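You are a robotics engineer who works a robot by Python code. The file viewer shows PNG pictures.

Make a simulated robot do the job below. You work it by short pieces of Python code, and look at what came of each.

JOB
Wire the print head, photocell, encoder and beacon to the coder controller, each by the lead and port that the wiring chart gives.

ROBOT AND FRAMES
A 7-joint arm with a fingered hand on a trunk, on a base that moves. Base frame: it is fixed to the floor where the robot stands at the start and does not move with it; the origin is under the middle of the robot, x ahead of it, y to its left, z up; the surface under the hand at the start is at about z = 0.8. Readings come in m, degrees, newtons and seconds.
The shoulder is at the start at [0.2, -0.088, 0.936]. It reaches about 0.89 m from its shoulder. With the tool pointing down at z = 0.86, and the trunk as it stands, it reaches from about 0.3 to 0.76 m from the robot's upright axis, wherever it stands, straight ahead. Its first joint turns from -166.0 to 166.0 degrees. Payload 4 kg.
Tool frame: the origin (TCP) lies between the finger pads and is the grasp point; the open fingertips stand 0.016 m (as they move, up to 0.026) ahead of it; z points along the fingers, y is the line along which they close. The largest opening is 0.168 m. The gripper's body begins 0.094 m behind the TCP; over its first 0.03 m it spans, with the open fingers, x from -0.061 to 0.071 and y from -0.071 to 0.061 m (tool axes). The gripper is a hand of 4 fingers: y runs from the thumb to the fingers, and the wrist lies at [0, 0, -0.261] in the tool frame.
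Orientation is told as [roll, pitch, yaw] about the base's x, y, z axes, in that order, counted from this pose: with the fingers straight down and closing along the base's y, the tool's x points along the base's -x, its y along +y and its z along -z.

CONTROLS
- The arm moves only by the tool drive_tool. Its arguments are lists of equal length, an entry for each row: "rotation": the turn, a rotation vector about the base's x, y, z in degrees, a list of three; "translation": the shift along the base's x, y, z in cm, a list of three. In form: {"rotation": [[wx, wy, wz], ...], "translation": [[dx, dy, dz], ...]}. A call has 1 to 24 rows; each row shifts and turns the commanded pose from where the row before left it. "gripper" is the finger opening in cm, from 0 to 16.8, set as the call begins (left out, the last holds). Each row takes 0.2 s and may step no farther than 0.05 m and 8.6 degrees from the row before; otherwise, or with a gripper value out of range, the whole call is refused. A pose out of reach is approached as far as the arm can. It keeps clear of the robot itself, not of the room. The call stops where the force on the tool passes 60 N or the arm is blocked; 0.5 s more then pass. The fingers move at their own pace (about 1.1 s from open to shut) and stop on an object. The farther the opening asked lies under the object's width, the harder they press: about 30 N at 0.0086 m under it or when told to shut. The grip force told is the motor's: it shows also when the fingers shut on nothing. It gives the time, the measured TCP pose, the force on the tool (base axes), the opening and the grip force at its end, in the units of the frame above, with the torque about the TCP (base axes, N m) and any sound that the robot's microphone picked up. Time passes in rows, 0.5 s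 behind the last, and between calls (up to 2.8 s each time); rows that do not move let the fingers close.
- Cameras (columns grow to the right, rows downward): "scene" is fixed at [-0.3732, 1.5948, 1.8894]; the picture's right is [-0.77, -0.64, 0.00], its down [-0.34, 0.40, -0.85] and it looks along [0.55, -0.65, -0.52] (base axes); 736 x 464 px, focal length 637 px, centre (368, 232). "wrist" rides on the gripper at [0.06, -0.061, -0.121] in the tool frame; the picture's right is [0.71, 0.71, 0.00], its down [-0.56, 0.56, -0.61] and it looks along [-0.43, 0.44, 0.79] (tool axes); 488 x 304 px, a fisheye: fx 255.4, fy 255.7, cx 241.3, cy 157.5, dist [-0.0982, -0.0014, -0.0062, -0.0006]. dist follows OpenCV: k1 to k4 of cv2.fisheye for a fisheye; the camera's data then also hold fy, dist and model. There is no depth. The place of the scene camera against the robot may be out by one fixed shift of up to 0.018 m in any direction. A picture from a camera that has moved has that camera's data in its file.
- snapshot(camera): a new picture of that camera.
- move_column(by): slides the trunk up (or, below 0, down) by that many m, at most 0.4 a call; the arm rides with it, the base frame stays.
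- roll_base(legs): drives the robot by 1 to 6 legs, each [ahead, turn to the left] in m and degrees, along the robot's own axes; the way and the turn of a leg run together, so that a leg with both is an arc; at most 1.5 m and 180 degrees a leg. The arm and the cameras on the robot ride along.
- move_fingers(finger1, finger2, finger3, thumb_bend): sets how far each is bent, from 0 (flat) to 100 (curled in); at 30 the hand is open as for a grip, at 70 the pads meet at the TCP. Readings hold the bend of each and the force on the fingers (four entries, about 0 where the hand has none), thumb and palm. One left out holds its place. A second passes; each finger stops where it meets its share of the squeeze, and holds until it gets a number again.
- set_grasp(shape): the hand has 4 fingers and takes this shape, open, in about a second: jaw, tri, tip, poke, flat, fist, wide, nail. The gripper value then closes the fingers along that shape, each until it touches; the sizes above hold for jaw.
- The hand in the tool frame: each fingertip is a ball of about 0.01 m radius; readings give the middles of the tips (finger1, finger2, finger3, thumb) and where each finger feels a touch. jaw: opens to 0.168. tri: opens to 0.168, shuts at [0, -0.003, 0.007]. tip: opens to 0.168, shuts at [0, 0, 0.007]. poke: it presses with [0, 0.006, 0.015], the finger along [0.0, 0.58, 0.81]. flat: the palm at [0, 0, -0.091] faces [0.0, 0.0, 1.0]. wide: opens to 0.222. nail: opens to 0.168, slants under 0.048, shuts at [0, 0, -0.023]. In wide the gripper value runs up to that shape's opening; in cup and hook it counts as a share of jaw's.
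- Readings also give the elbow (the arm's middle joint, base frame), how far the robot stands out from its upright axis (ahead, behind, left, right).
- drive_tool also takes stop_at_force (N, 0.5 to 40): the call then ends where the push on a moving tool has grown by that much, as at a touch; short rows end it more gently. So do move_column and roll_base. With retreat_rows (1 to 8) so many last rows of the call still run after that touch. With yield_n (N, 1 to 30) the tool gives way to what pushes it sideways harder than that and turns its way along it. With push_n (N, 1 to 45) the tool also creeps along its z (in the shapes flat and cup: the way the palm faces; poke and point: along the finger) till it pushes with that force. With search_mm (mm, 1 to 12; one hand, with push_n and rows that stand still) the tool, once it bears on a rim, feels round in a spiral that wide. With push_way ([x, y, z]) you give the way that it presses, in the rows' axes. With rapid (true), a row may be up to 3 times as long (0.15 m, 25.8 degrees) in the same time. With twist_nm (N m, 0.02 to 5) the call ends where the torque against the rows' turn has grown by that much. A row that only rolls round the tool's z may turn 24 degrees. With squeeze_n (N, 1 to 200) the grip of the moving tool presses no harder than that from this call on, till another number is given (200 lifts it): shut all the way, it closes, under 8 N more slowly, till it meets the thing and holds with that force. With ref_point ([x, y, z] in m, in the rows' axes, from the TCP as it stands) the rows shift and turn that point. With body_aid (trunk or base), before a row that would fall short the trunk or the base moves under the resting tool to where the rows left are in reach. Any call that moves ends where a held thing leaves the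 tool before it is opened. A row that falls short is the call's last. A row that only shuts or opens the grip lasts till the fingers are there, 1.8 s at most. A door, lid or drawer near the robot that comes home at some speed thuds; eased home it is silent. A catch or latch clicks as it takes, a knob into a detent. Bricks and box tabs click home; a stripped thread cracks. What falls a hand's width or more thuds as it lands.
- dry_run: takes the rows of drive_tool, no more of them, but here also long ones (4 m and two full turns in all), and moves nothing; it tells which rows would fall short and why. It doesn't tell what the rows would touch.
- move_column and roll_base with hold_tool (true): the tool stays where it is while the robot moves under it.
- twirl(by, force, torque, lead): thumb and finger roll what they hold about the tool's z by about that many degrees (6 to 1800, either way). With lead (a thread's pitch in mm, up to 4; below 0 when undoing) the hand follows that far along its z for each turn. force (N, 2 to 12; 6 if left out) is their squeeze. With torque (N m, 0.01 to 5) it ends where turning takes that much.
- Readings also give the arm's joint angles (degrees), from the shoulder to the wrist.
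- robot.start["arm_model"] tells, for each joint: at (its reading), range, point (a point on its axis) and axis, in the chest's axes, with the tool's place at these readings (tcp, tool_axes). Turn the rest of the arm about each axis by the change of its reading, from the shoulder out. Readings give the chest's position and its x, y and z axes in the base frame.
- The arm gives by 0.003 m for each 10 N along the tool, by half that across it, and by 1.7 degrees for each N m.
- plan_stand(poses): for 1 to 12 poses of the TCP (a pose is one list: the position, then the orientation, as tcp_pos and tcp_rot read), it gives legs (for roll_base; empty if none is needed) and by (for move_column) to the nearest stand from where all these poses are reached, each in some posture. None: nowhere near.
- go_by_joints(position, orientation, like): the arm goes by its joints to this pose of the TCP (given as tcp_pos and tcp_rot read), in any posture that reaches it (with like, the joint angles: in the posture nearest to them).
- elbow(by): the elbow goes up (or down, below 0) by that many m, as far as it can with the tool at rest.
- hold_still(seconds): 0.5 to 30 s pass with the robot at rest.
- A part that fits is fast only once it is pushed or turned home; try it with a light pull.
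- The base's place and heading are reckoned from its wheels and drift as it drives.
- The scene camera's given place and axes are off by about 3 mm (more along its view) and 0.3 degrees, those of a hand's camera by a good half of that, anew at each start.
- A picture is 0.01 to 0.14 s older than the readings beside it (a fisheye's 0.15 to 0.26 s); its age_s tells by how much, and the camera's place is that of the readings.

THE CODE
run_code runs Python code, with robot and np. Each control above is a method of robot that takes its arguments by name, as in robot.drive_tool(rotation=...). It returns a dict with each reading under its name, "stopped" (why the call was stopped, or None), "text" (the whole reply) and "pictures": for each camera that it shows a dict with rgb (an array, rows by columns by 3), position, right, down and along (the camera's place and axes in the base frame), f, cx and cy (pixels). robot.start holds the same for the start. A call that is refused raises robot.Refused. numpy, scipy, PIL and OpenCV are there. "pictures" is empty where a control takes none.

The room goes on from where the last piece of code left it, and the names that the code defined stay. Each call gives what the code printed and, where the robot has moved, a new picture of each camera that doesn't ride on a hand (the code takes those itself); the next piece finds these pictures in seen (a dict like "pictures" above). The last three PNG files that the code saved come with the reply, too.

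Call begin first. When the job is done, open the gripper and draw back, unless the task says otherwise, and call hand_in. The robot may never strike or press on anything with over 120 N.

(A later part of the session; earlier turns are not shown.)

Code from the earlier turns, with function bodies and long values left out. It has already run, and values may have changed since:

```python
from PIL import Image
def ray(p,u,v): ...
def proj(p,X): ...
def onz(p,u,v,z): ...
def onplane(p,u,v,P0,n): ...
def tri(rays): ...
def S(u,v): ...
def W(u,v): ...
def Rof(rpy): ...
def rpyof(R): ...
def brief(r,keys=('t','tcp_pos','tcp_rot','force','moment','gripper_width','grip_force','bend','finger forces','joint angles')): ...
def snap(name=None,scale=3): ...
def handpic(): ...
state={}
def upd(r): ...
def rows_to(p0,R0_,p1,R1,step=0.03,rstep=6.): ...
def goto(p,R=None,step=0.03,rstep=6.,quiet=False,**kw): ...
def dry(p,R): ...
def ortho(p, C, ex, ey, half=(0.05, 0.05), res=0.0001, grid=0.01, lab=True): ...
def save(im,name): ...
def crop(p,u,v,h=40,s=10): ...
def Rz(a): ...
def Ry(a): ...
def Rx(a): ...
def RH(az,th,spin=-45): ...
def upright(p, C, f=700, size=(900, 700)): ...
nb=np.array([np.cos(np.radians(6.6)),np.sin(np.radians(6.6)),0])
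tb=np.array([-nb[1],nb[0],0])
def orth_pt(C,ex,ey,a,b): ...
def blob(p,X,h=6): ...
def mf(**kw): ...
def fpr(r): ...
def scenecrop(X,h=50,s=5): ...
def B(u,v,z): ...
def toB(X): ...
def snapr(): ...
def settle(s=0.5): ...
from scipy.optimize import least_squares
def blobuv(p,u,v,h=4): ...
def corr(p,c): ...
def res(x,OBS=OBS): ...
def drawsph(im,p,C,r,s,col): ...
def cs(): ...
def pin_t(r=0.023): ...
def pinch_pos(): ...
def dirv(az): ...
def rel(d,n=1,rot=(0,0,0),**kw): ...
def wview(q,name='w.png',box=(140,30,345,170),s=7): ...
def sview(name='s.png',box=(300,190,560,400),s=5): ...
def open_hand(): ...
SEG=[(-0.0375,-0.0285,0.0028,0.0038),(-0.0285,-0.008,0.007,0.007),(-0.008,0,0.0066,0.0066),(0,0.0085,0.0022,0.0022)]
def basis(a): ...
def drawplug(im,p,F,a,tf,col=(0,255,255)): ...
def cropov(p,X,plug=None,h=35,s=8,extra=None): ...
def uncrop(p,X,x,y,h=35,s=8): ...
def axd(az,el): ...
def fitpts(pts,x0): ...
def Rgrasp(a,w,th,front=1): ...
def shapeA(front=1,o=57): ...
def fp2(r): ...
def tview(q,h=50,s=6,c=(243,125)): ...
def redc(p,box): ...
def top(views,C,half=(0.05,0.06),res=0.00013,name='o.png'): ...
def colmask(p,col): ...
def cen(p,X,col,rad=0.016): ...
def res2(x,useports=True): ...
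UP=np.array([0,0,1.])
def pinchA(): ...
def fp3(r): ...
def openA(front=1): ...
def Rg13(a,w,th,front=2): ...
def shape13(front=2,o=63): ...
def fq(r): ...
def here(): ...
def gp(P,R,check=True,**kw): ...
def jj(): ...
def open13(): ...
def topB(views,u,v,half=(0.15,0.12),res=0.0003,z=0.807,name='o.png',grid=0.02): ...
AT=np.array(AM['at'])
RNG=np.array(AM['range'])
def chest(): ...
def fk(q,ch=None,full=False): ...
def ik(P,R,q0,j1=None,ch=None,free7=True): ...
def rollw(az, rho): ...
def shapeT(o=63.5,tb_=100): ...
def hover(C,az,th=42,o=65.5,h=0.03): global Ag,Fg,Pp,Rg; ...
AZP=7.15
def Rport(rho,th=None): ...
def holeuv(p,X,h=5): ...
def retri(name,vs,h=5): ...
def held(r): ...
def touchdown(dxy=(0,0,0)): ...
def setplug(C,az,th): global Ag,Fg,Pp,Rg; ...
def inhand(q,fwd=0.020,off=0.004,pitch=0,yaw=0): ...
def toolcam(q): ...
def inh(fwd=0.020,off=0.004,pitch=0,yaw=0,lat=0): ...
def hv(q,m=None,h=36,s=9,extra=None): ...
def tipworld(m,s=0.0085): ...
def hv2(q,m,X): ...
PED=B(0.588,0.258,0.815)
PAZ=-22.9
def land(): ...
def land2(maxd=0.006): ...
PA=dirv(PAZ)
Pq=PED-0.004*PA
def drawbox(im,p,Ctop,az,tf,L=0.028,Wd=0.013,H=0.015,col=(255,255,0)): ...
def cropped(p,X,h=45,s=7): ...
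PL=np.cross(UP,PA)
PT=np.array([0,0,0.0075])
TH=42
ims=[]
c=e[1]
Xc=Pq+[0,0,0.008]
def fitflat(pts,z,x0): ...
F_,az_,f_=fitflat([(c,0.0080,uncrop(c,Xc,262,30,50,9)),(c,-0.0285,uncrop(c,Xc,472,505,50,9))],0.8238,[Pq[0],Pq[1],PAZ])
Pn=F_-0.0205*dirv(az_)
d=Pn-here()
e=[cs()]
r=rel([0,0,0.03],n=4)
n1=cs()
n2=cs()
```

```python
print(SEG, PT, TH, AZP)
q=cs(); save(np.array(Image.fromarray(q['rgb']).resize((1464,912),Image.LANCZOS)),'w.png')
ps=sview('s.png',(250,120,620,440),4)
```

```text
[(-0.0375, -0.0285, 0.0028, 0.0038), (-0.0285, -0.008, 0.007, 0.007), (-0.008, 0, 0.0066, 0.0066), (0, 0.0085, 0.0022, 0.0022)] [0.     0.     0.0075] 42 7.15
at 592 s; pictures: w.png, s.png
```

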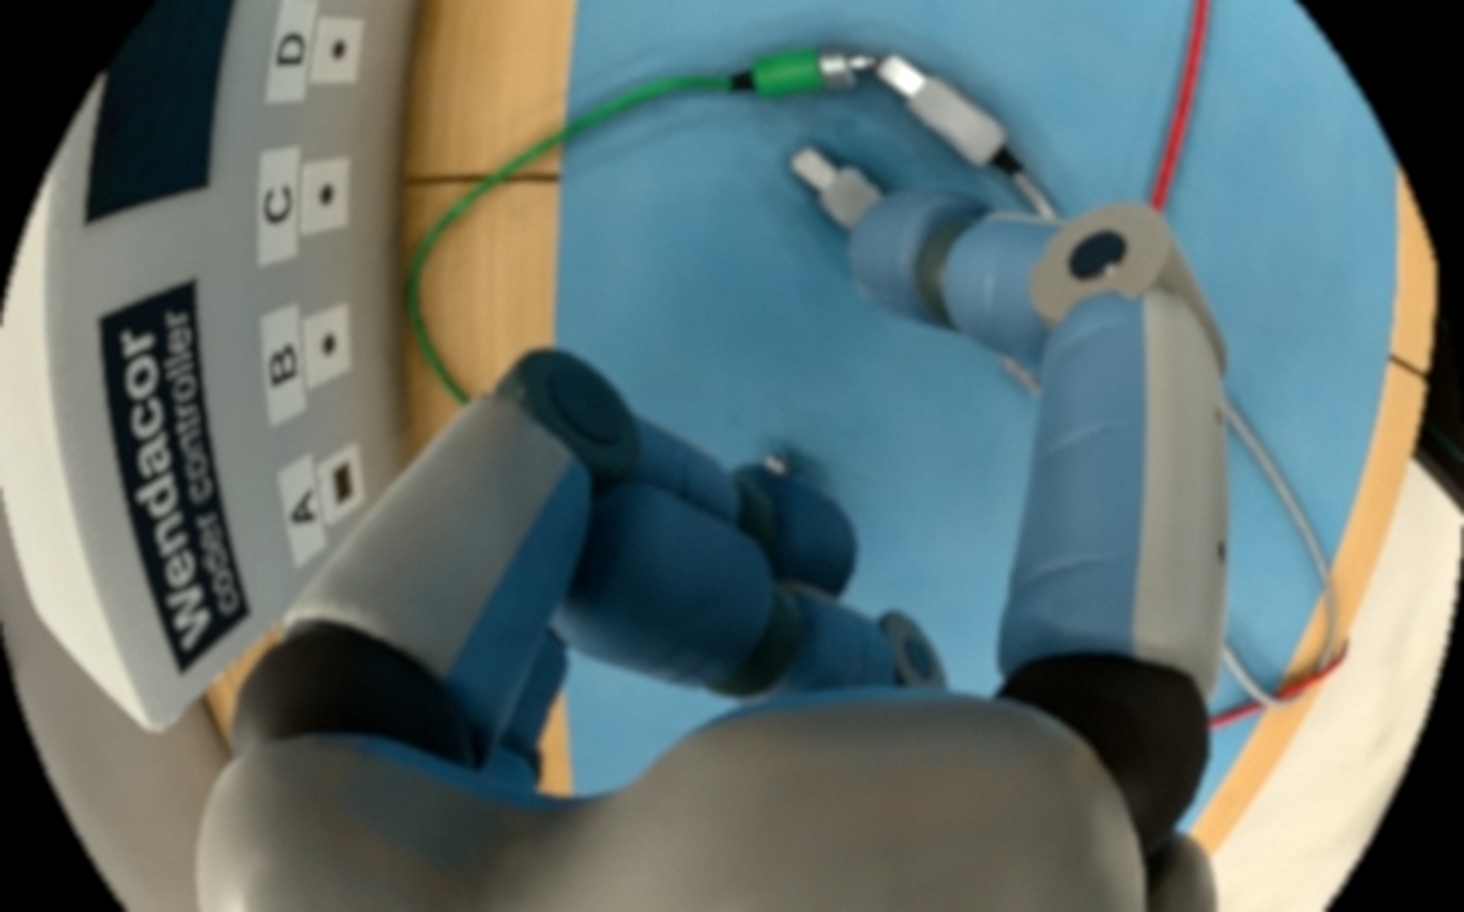

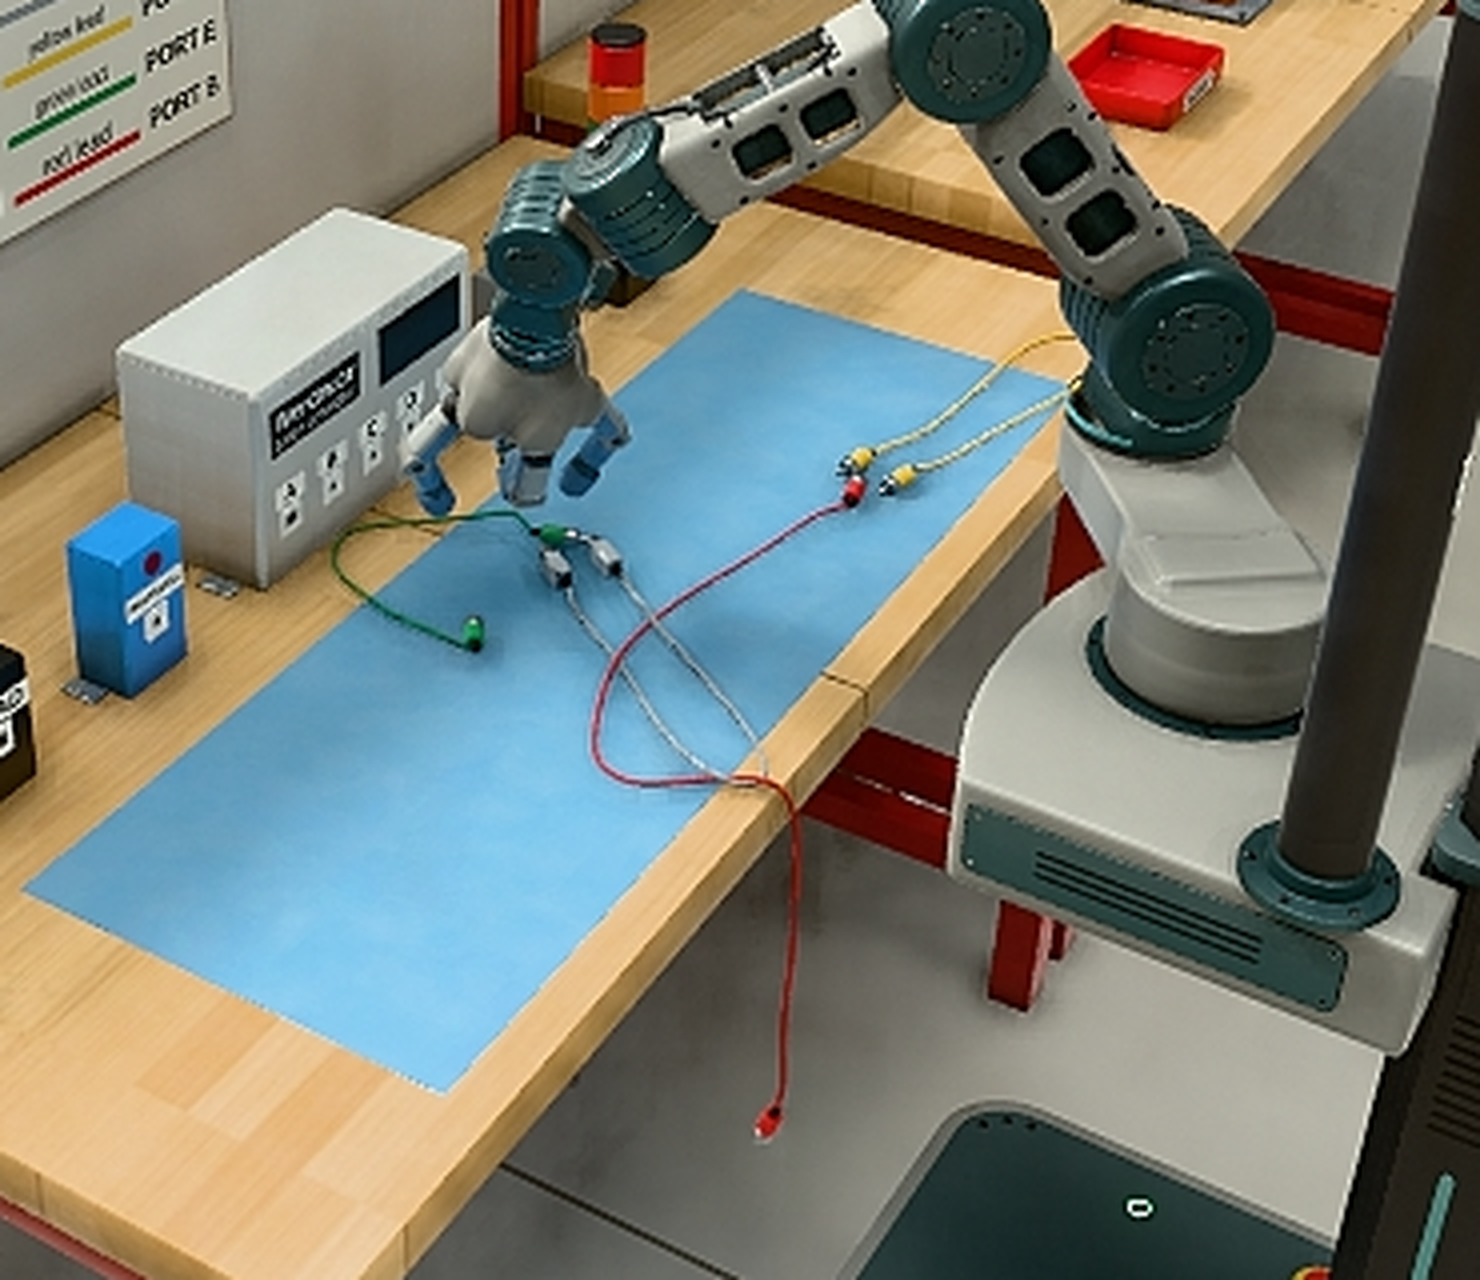

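```python
R2=np.array([0.3026,0.4487,0.506])
DN=np.array([0,0,-1.])
Rh=Rg13(DN,-nb,38,0)
print(rpyof(Rh), Rh)
poses=[list(R2-Rh@PT)+list(rpyof(Rh)), list(R2-0.10*nb+[0,0,0.0])+list(rpyof(Rh)), list(R2-0.10*nb+[0,0,0.4])+list(rpyof(Rh))]
r=robot.plan_stand(poses=poses); print(r['text'])
print(RNG, AT); print(chest())
P,RR,J=fk(np.array(state['r']['joint angles']),full=True); print(np.round(J,3))
sv=sview('s.png',(0,0,736,464),2)
```

```text
[ 52.    0.  -83.4] [[-0.1149  0.6116  0.7828]
 [ 0.9934  0.0708  0.0906]
 [ 0.      0.788  -0.6157]]
legs: [[0.0, 26.6], [-0.1677, 0.0], [0.0, -26.6]]
by: 0.0
[[-164.  164.]
 [-135.  135.]
 [ -84.  118.]
 [   2.  147.]
 [ -84.   84.]
 [-115.  115.]
 [-172.  172.]] [ 32.21 -77.01  -7.83  72.58  -0.04 115.16 -45.17]
(array([0.036 , 0.2862, 1.0775]), array([[ 0.9933, -0.1158,  0.    ],
       [ 0.1158,  0.9933,  0.    ],
       [ 0.    ,  0.    ,  1.    ]]))
[[0.096 0.293 0.918]
 [0.214 0.177 0.998]
 [0.214 0.177 1.078]
 [0.324 0.299 1.286]
 [0.45  0.439 1.184]
 [0.512 0.453 1.144]
 [0.532 0.439 1.078]]
at 592 s; pictures: scene, s.png
```

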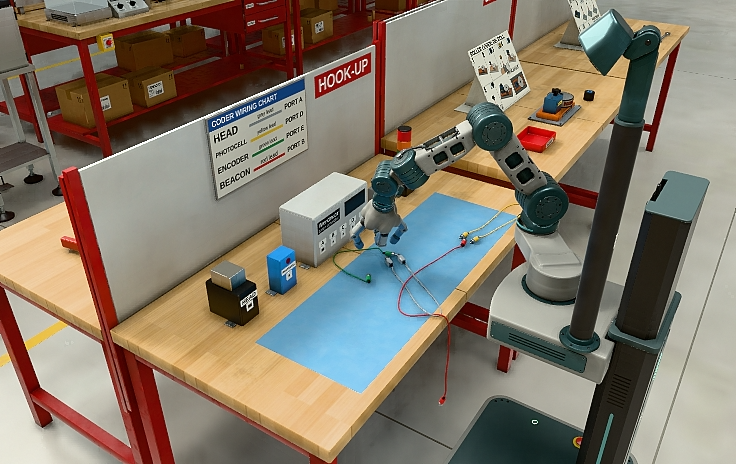

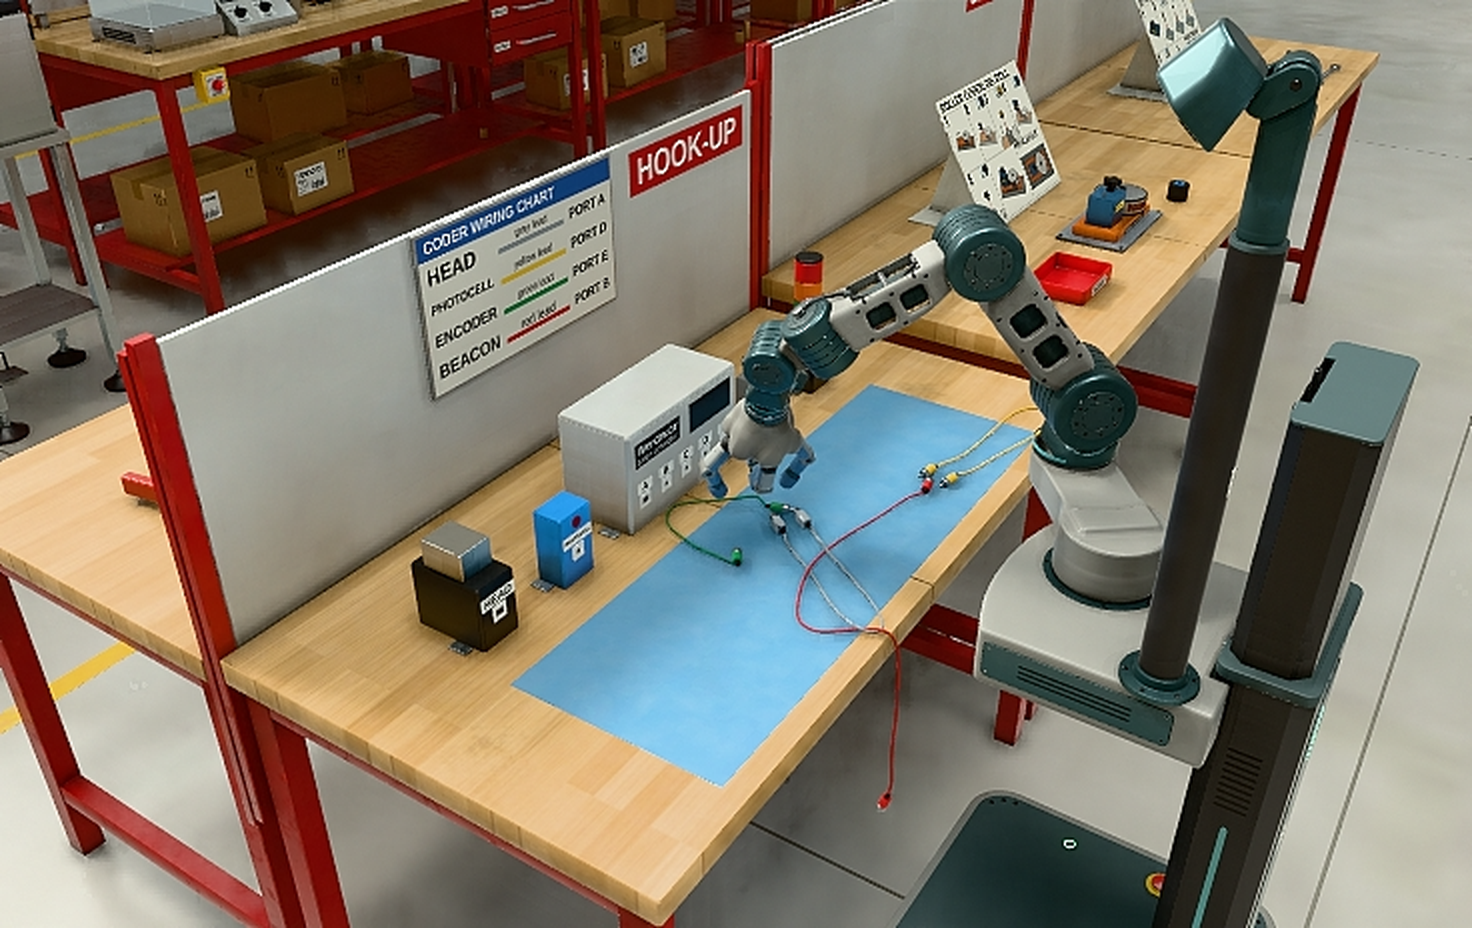

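```python
cp,cR=chest(); q0=np.array(state['r']['joint angles'])
for back in (0.35,0.42,0.5):
  for dz in (-0.2,-0.35):
    ch=(cp-back*nb+[0,0,dz],cR)
    for du in (0,-0.08):
        q,e=ik(R2+du*nb-Rh@PT,Rh,np.array([50,-80,20,100,0,0,0.]),ch=ch)
        P,RR,J=fk(q,ch,full=True)
        print(back,dz,du,np.round(q),round(e,2),'elbowB',np.round(toB(J[3]),2),'wristB',np.round(toB(J[5]),2))
r=gp(B(0.60,0.36,0.95),state['R']); jj()
```

```text
0.35 -0.2 0 [  50. -103.   72.   94.   42.  -18.   55.] 0.0 elbowB [0.04 0.36 0.92] wristB [0.14 0.41 0.67]
0.35 -0.2 -0.08 [  62. -125.   72.   98.   46.  -15.   65.] 0.0 elbowB [-0.02  0.37  0.92] wristB [0.06 0.41 0.67]
0.35 -0.35 0 [  52. -105.   44.  108.   39.   -8.   45.] 0.0 elbowB [0.01 0.31 0.89] wristB [0.14 0.41 0.67]
0.35 -0.35 -0.08 [  61. -124.   41.  115.   45.   -5.   55.] 0.0 elbowB [-0.05  0.31  0.9 ] wristB [0.06 0.41 0.67]
0.42 -0.2 0 [ 37. -81.  73.  90.  36. -21.  46.] 0.0 elbowB [0.03 0.36 0.92] wristB [0.14 0.41 0.67]
0.42 -0.2 -0.08 [  49. -104.   72.   96.   43.  -19.   57.] 0.0 elbowB [-0.03  0.37  0.92] wristB [0.06 0.41 0.67]
0.42 -0.35 0 [ 44. -88.  47. 100.  34.  -8.  36.] 0.0 elbowB [-0.02  0.32  0.88] wristB [0.14 0.41 0.67]
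0.42 -0.35 -0.08 [  53. -107.   43.  109.   40.   -7.   46.] 0.0 elbowB [-0.07  0.31  0.89] wristB [0.06 0.41 0.67]
0.5 -0.2 0 [ 28. -63.  77.  77.  28. -18.  32.] 0.0 elbowB [-0.01  0.35  0.9 ] wristB [0.14 0.41 0.67]
0.5 -0.2 -0.08 [ 37. -81.  73.  90.  36. -21.  46.] 0.0 elbowB [-0.05  0.36  0.92] wristB [0.06 0.41 0.67]
0.5 -0.35 0 [ 35. -71.  52.  87.  27.  -5.  26.] 0.0 elbowB [-0.05  0.32  0.86] wristB [0.14 0.41 0.67]
0.5 -0.35 -0.08 [ 44. -88.  47. 100.  34.  -8.  36.] 0.0 elbowB [-0.1   0.32  0.88] wristB [0.06 0.41 0.67]
J [47.7, -96.5, 23.2, 98.0, 35.2, 53.5, -119.0] elbow [0.2997, 0.297, 1.3104] pinchB [0.5994 0.3615 0.9489]
at 593 s; pictures: scene
```

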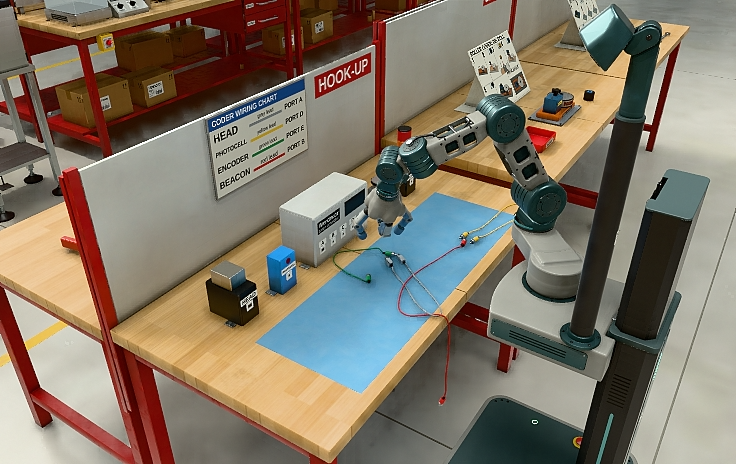

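```python
r=upd(robot.roll_base(legs=[[-0.45,0]])); brief(r); print(r['robot x, y, heading']); jj()
# turn by stages (roll about the vertical), tool nearly down
for az in (-80,-125,-173.4):
    gp(B(0.20,0.41,0.95),Rg13(dirv(az),UP,0,0),rstep=8); jj()
gp(B(0.22,0.41,0.90),Rh,rstep=8); jj()
```

```text
t:595.4 | tcp_pos:[0.1067, 0.3749, 0.9567] | tcp_rot:[-20.0, -0.1, 54.9] | force:[-0.2, 0.6, 0.0] | moment:[-0.04, 0.02, 0.0] | gripper_width:0.0444 | grip_force:0.0 | bend:[52.0, 100.0, 52.0, 99.0] | finger forces:[0.0, 0.0, 0.0, 0.1, 0.0, 0.0] | joint angles:[47.6, -96.3, 23.3, 97.9, 35.3, 53.6, -119.1] STOP: None
[-0.4105, 0.2319, 6.6]
J [47.6, -96.3, 23.3, 97.9, 35.3, 53.6, -119.1] elbow [-0.1445, 0.2431, 1.3129] pinchB [0.151  0.3585 0.9497]
J [43.5, -75.4, 36.1, 71.4, 1.0, 72.6, -62.4] elbow [-0.0758, 0.2522, 1.2681] pinchB [0.2003 0.4099 0.9509]
J [41.4, -72.5, 34.7, 74.1, -0.8, 71.0, -16.3] elbow [-0.0698, 0.2553, 1.2734] pinchB [0.2011 0.4107 0.9495]
J [39.2, -70.4, 33.1, 76.1, -0.1, 71.0, 31.3] elbow [-0.0702, 0.255, 1.278] pinchB [0.1992 0.4106 0.9488]
J [56.7, -113.4, 35.7, 112.6, 41.1, -2.7, 45.1] elbow [-0.1623, 0.2752, 1.2742] pinchB [0.2193 0.4098 0.9005]
at 603 s; pictures: scene
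```

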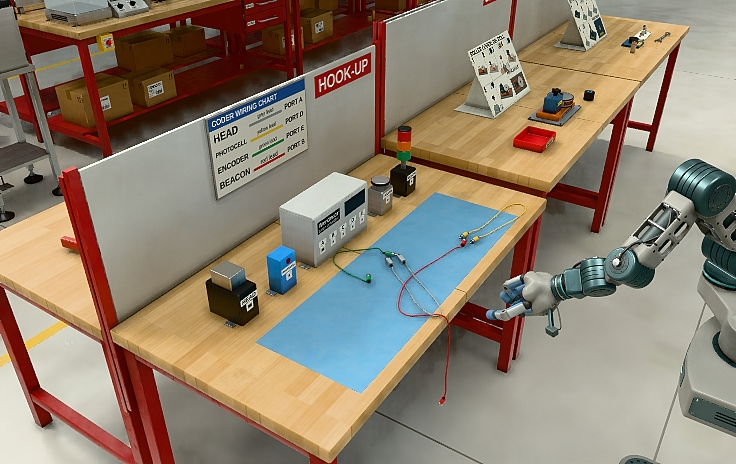

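```python
r=upd(robot.move_column(by=-0.32)); brief(r); jj()
gp(B(0.27,0.39,0.54),Rh); settle(); va=cs()
gp(B(0.28,0.45,0.51),Rh); settle(); vb=cs(); jj()
save(np.hstack([cropov(va,R2,h=70,s=5,extra=[R2]),cropov(vb,R2,h=70,s=5,extra=[R2])]),'c.png')
save(np.array(Image.fromarray(vb['rgb']).resize((976,608),Image.LANCZOS)),'w.png')
```

```text
t:607.2 | tcp_pos:[0.1661, 0.4321, 0.5874] | tcp_rot:[52.0, -0.1, -83.1] | force:[0.1, 0.0, 0.5] | moment:[-0.01, -0.03, 0.02] | gripper_width:0.0444 | grip_force:0.0 | bend:[52.0, 100.0, 52.0, 99.0] | finger forces:[0.1, 0.0, 0.0, 0.0, 0.0, 0.0] | joint angles:[57.0, -113.5, 35.9, 112.2, 41.0, -2.6, 44.9] STOP: None
J [57.0, -113.5, 35.9, 112.2, 41.0, -2.6, 44.9] elbow [-0.1607, 0.2746, 0.9518] pinchB [0.2206 0.4102 0.5828]
J [46.3, -100.2, 53.3, 97.3, 39.8, -5.9, 44.9] elbow [-0.1056, 0.3371, 0.8913] pinchB [0.2778 0.4504 0.5094]
at 610 s; pictures: scene, c.png, w.png
```

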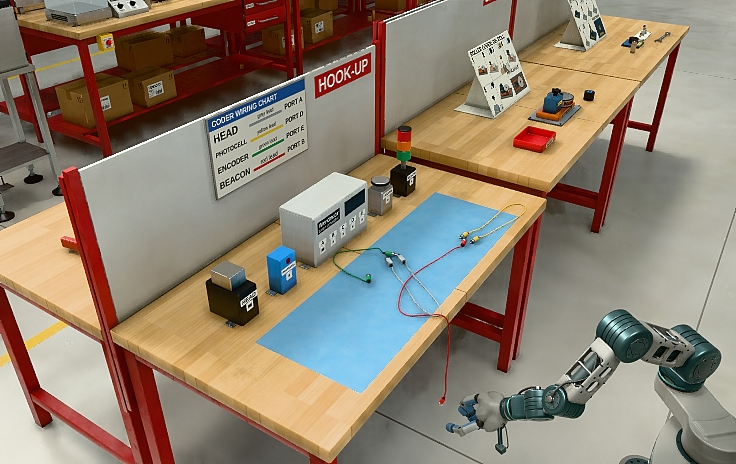

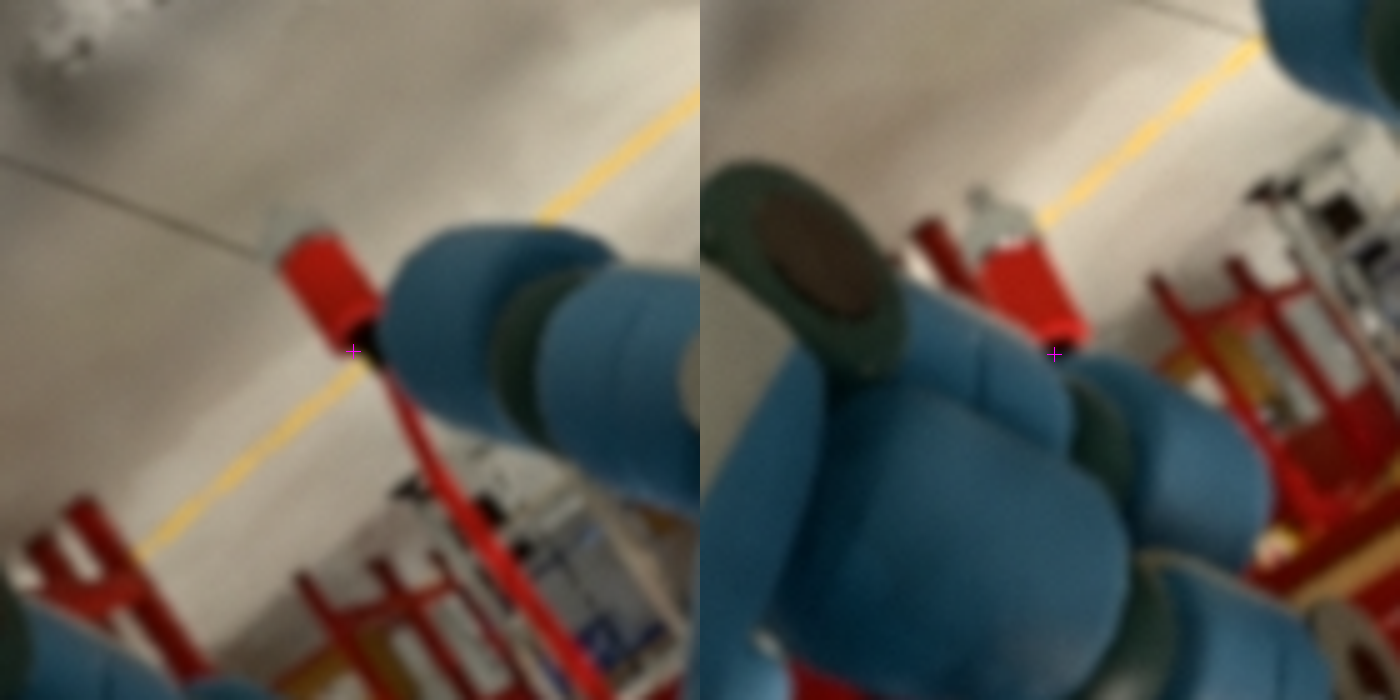

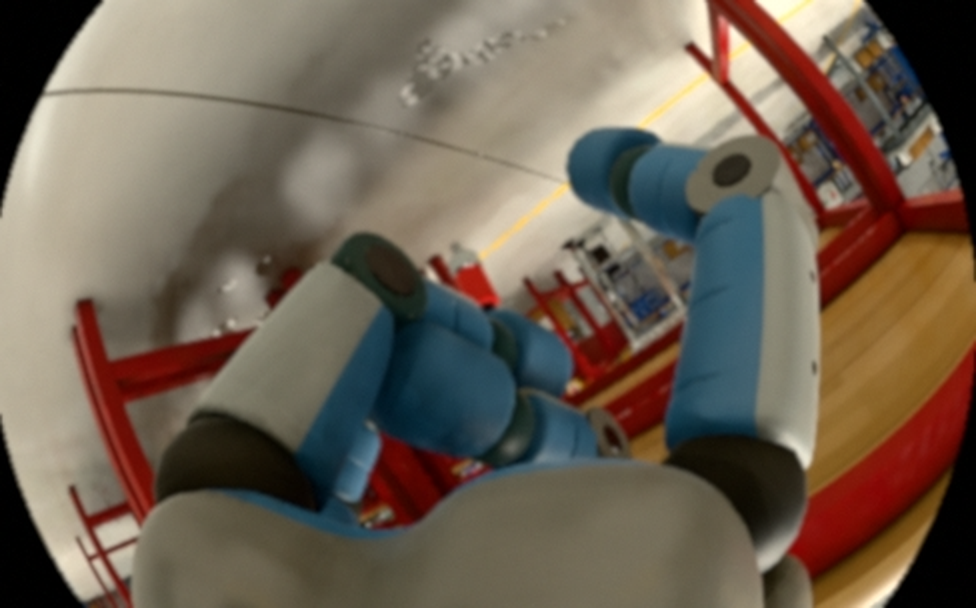

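```python
vs=[]
for P,R in [(B(0.295,0.42,0.55),Rh),(B(0.285,0.385,0.55),Rz(30)@Rh),(B(0.285,0.47,0.55),Rz(-30)@Rh)]:
    gp(P,R); settle(); vs.append(cs()); jj()
Cg=R2+[0,0,-0.012]
save(np.hstack([cropov(v,Cg,h=30,s=8,extra=[R2]) for v in vs]),'c.png')
for v in vs: print(toB(v['position']))
```

```text
J [49.4, -97.8, 46.0, 99.9, 36.2, -5.1, 38.2] elbow [-0.1046, 0.3053, 0.9206] pinchB [0.2985 0.4185 0.5503]
J [66.8, -89.2, 42.7, 105.5, -6.6, -19.6, -6.6] elbow [-0.0853, 0.1937, 0.938] pinchB [0.2831 0.3872 0.5493]
J [24.8, -86.9, 61.3, 73.5, 62.3, 26.9, 51.9] elbow [-0.099, 0.4186, 0.8643] pinchB [0.2845 0.4697 0.5512]
[0.1597 0.4808 0.5813]
[0.1315 0.371  0.5833]
[0.1939 0.5919 0.5827]
at 616 s; pictures: scene, c.png
```

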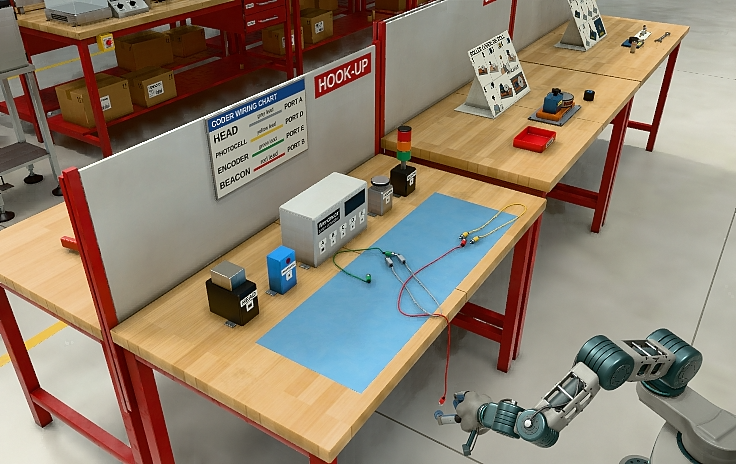

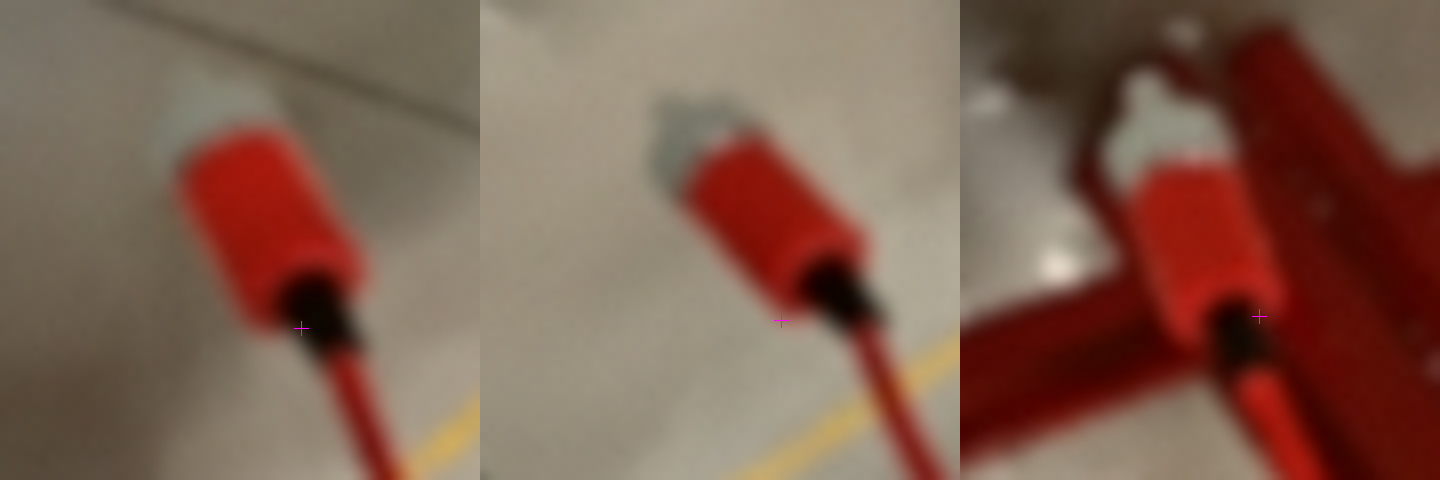

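```python
U=lambda i,x,y:uncrop(vs[i],Cg,x-480*i,y,h=30,s=8)
def T3(pts):
    X,e=tri([ray(vs[i],*U(i,*xy)) for i,xy in enumerate(pts) if xy is not None]); print(np.round(toB(X),4),np.round(np.array(e)*1000,1)); return X
boot=T3([(337,350),(862,322),(1253,370)])
rear=T3([(305,288),(821,272),(1230,312)])
tip=T3([(180,68),(662,98),(1138,75)])
a=(tip-boot);print(np.linalg.norm(a)); a/=np.linalg.norm(a); print(toB(a),np.degrees(np.arccos(-a[2])))
Fh=boot+a*0.0375
save(np.hstack([cropov(v,Cg,(Fh,a),h=30,s=8) for v in vs]),'c.png')
```

```text
[0.3419 0.4163 0.5146] [0.2 0.3 0.1]
[0.3441 0.4166 0.5064] [0.3 0.2 0.2]
[0.3555 0.4164 0.4705] [0.2 0.6 0.5]
0.046101882735383605
[ 0.2948  0.0016 -0.9556] 17.14566071314441
at 616 s; pictures: c.png
```

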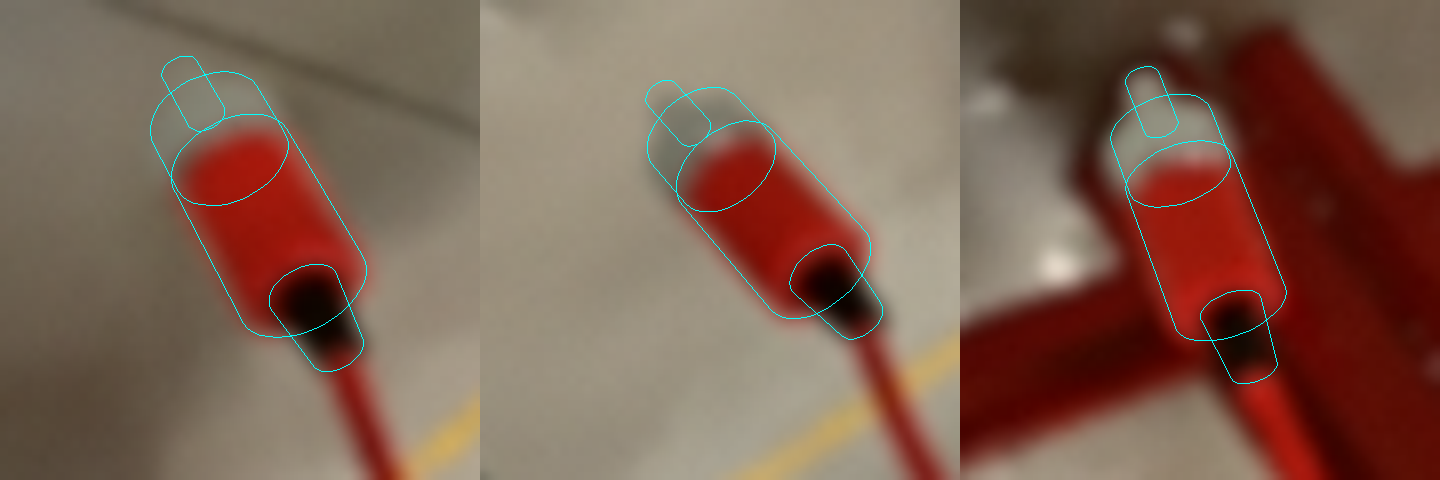

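```python
ah=a.copy(); Ph=Fh-0.020*ah
Rh2=Rg13(ah,-nb,42,0); wh=-nb-ah*(ah@-nb); wh/=np.linalg.norm(wh)
gp(Ph+0.06*wh,Rh2); mf(finger1=62,finger3=62); jj()
gp(Ph+0.02*wh,Rh2,step=0.01); r=settle(); fq(r); q=cs(); print((here()-Ph)*1000)
save(cropov(q,Ph,(Fh,ah),h=50,s=8,extra=[Ph]),'c.png')
```

```text
J [49.3, -104.5, 69.2, 95.0, 53.7, -22.7, 59.1] elbow [-0.1058, 0.3567, 0.8285] pinchB [0.2901 0.4146 0.4799]
t=620.5 f1=(25.9,7.2) f3=(-25.2,7.7) F=0.1,0.0 oth=0.0,0.0 grip=0.1 ext=[-0.1, 0.4, -0.1] touch=None,None 
[-19.629   -0.9027  -6.416 ]
at 621 s; pictures: scene, c.png
```

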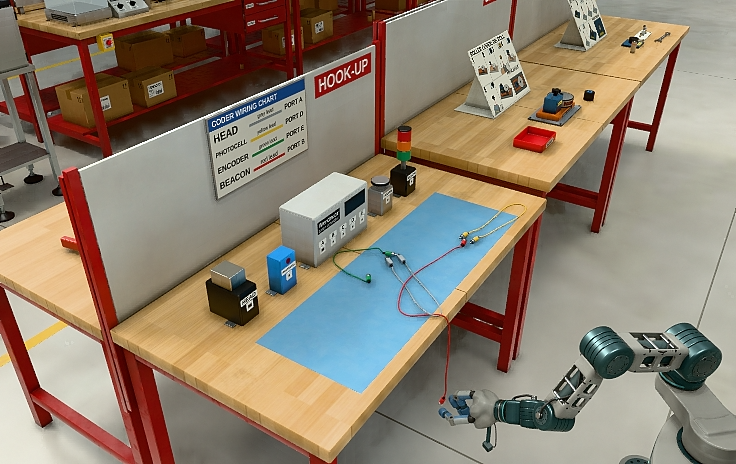

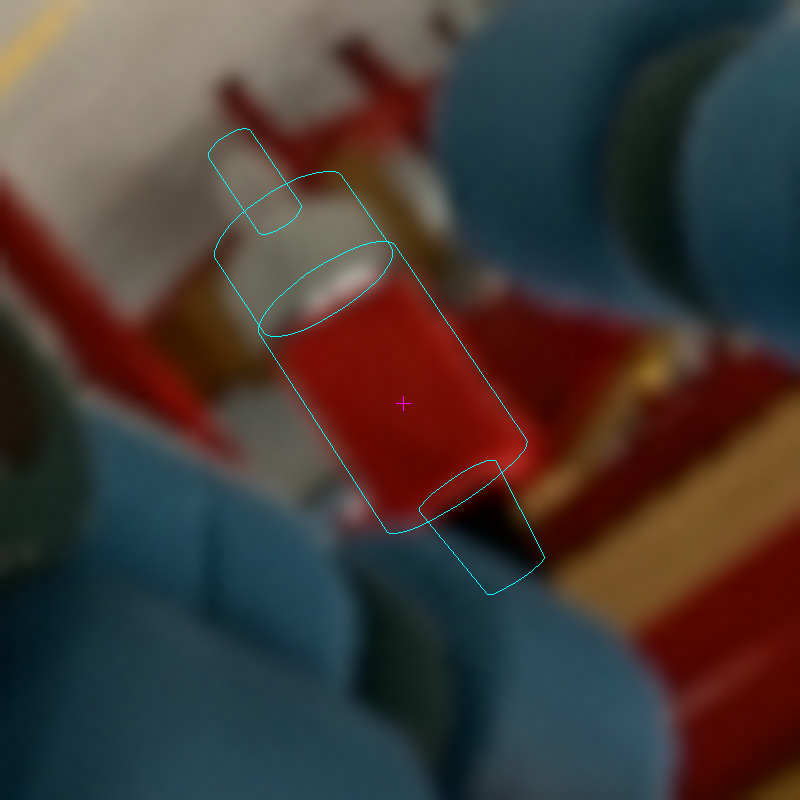

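```python
Ph=Fh-0.021*ah
gp(Ph+0.004*wh,Rh2,step=0.004); gp(Ph,Rh2,step=0.002); r=settle(); print(np.round([(here()-Ph)@ah,(here()-Ph)@wh,(here()-Ph)@tb],4))
q1=cs()
r=mf(finger1=65.8,finger3=65.8); fq(r); r=settle(); fq(r); q2=cs()
save(np.hstack([cropov(q,Ph,(Fh,ah),h=45,s=8,extra=[Ph]) for q in (q1,q2)]),'c.png')
```

```text
[-0.0003  0.0001  0.    ]
t=624.3 f1=(20.4,6.1) f3=(-20.7,7.5) F=0.0,0.0 oth=0.1,0.0 grip=0.1 ext=[-1.0, 0.4, 0.1] touch=None,None 
t=624.8 f1=(20.4,6.1) f3=(-20.7,7.5) F=0.0,0.0 oth=0.0,0.0 grip=0.1 ext=[-0.2, -0.3, -0.8] touch=None,None
at 625 s; pictures: scene, c.png
```

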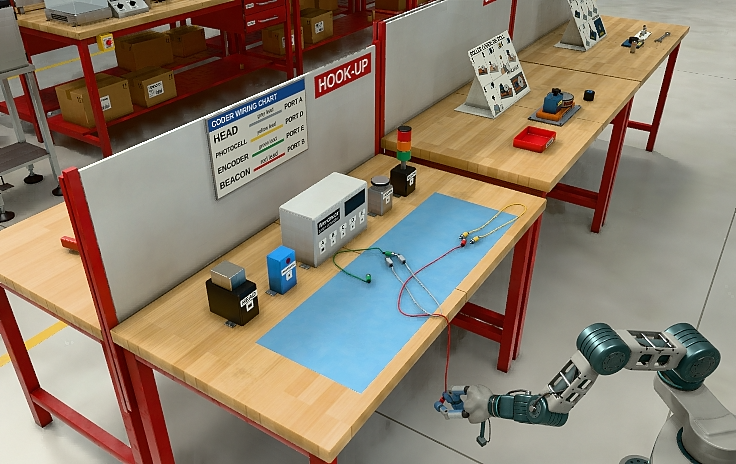

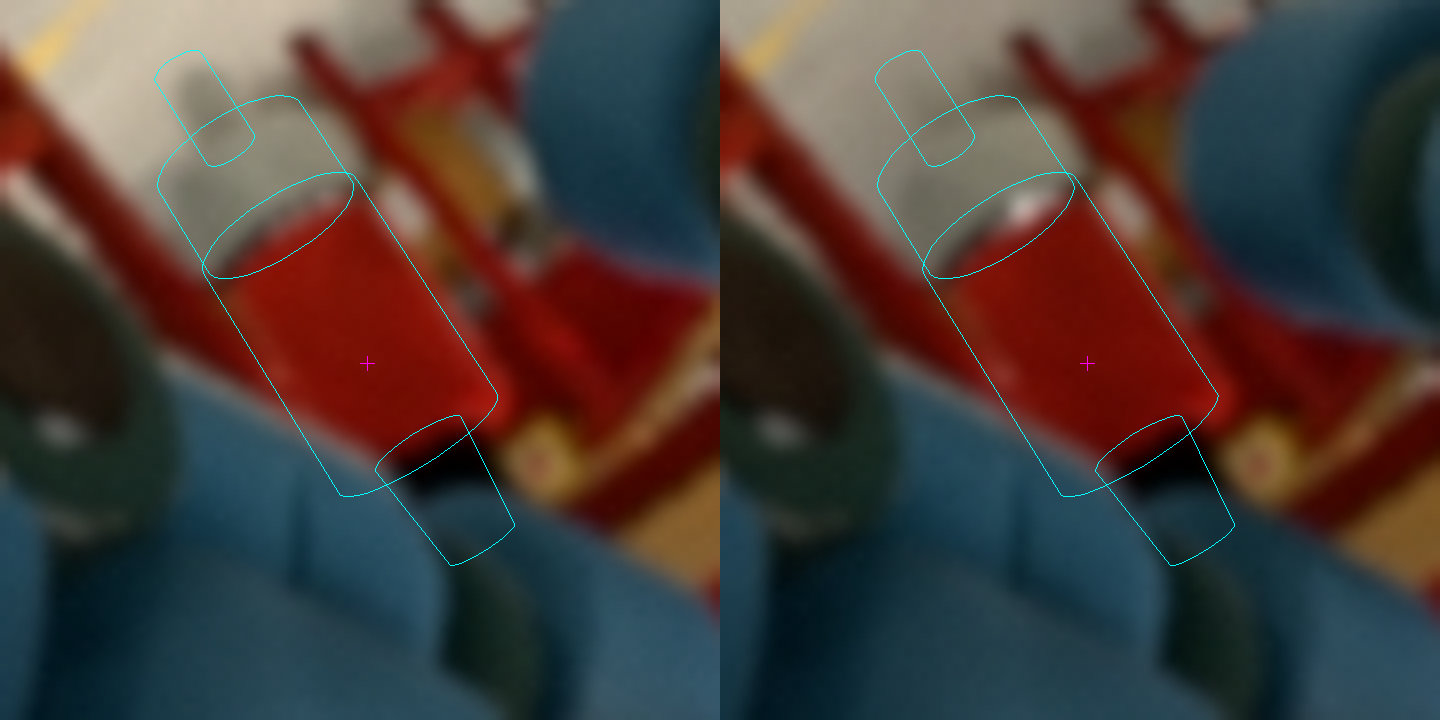

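```python
r=mf(finger1=66.8,finger3=66.8); fq(r)
r=mf(finger1=67.6,finger3=67.6); fq(r)
for i in range(3): r=settle(); fq(r)
q3=cs()
print([proj(q3,Ph+d)-proj(q3,Ph) for d in (-0.001*ah,-0.001*wh,0.001*tb)])
save(np.hstack([cropov(q,Ph,(Fh,ah),h=45,s=8,extra=[Ph]) for q in (q2,q3)]),'c.png')
```

```text
t=625.7 f1=(18.2,6.2) f3=(-17.9,6.5) F=0.0,0.1 oth=0.0,0.0 grip=0.0 ext=[0.1, -0.3, 0.4] touch=None,None 
t=626.6 f1=(16.2,5.9) f3=(-15.7,6.7) F=0.0,0.1 oth=0.0,0.0 grip=0.2 ext=[-0.2, 0.0, 0.1] touch=None,None 
t=627.3 f1=(16.2,5.9) f3=(-15.7,6.7) F=0.0,0.1 oth=0.0,0.0 grip=0.0 ext=[-0.7, 0.5, 0.5] touch=None,None 
t=627.9 f1=(16.2,5.9) f3=(-15.7,6.7) F=0.1,0.1 oth=0.0,0.0 grip=0.1 ext=[-0.1, 0.6, 0.3] touch=None,None 
t=628.6 f1=(16.2,5.9) f3=(-15.7,6.7) F=0.0,0.0 oth=0.0,0.0 grip=0.0 ext=[0.1, 0.8, 0.7] touch=None,None 
[array([0.8522, 1.3402]), array([ 0.7999, -0.0348]), array([ 1.1609, -0.9638])]
at 629 s; pictures: scene, c.png
```

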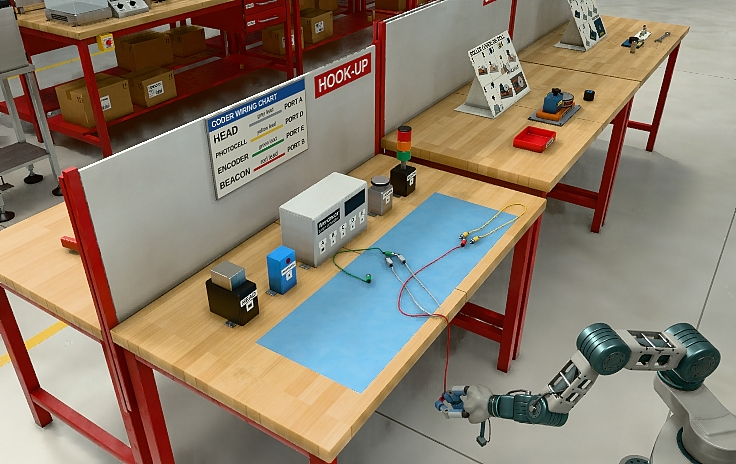

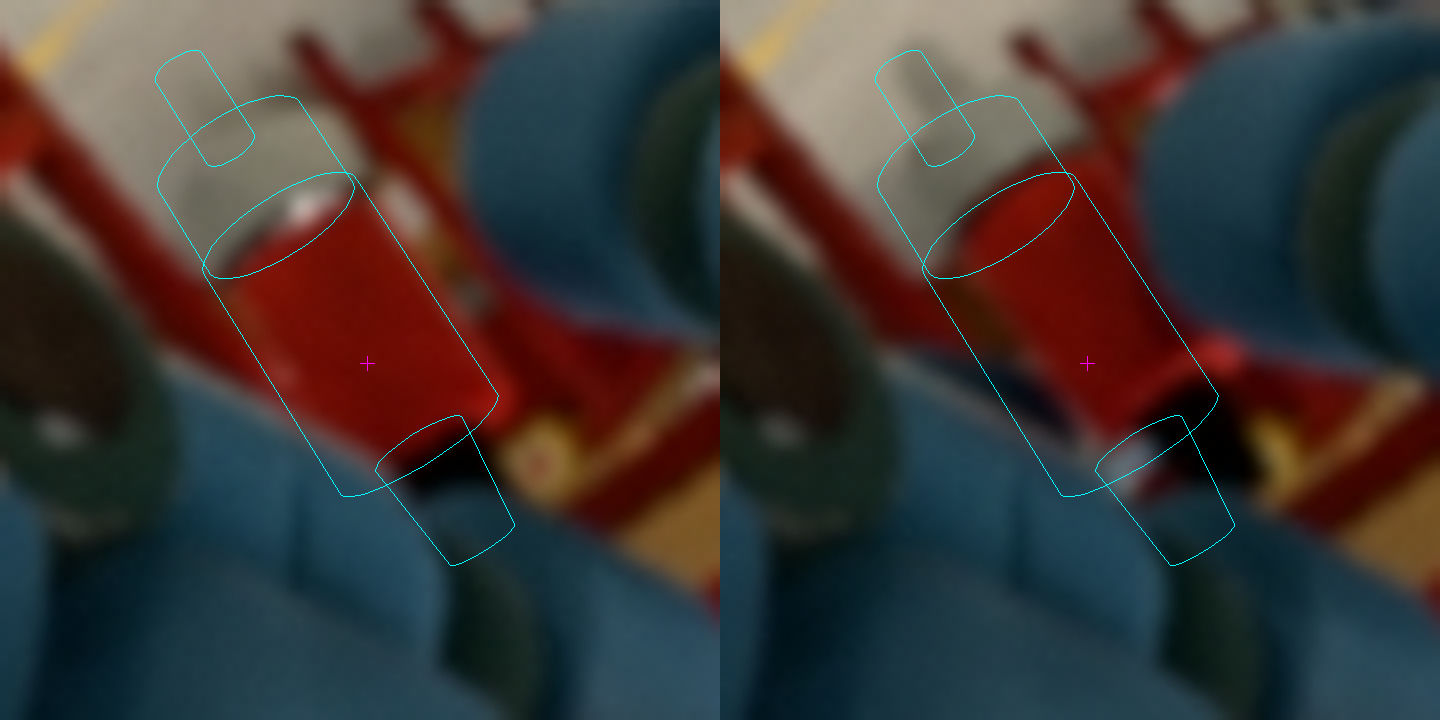

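```python
r=mf(finger1=60,finger3=60); settle(1.5); qa=cs()
gp(Ph+0.012*wh,Rh2,step=0.004); settle(1.5); qb=cs()
gp(Ph+0.03*wh,Rh2,step=0.006); settle(1.5); qc=cs()
save(np.hstack([cropov(q,Ph,(Fh,ah),h=35,s=7,extra=[Ph]) for q in (qa,qb,qc)]),'c.png')
print(state['r']['fingertips'])
```

```text
[[0.03, 0.0001, 0.0068], [0.0001, -0.0185, -0.0549], [-0.0295, 0.0003, 0.007], [0.0, 0.0206, -0.0232]]
at 640 s; pictures: scene, c.png
```

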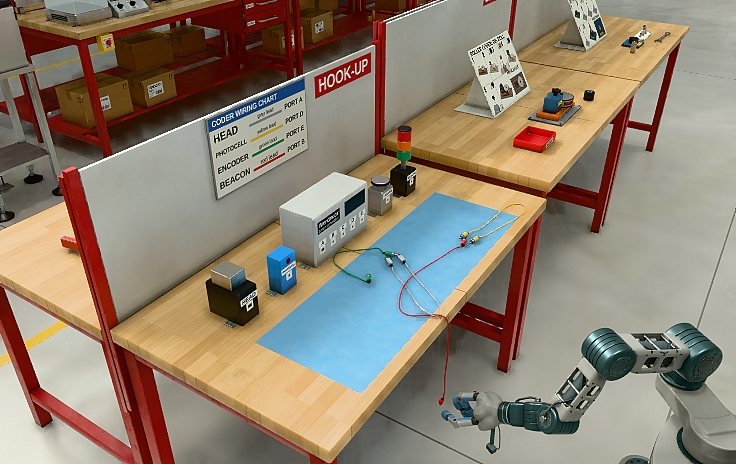

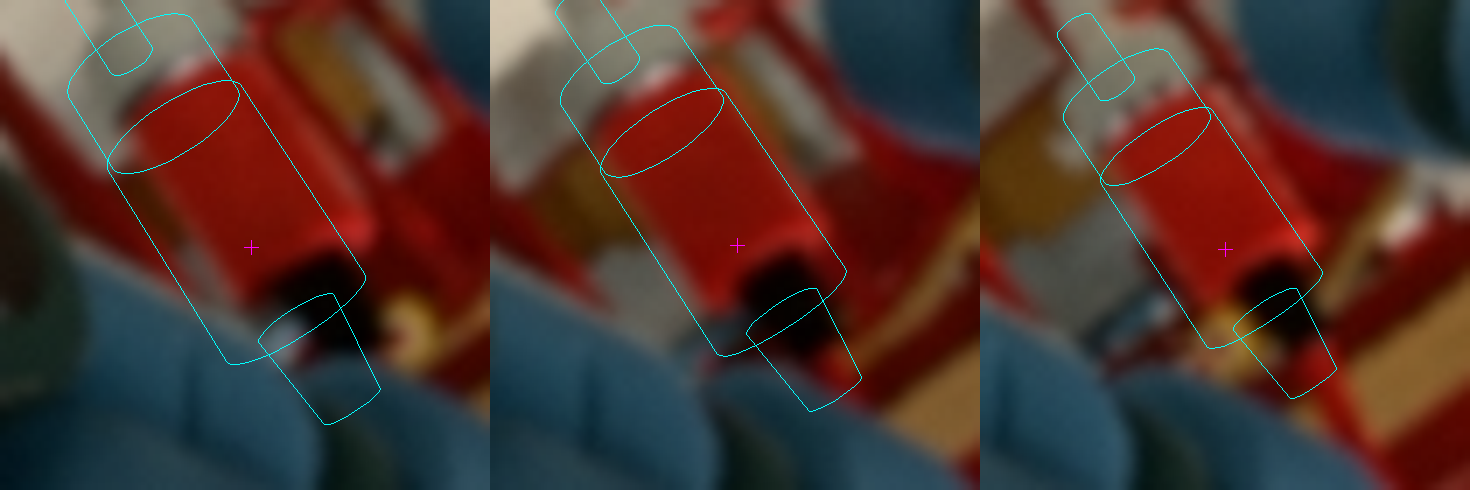

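```python
gp(Ph+0.06*wh+[0,0,0.03],Rh2)
vs=[]
for P,R in [(B(0.285,0.47,0.545),Rz(-30)@Rh),(B(0.285,0.385,0.545),Rz(30)@Rh),(B(0.30,0.42,0.545),Rh)]:
    gp(P,R); settle(); vs.append(cs())
Cg=Ph.copy()
save(np.hstack([cropov(v,Cg,h=30,s=8) for v in vs]),'c.png')
```

```text
at 647 s; pictures: scene, c.png
```

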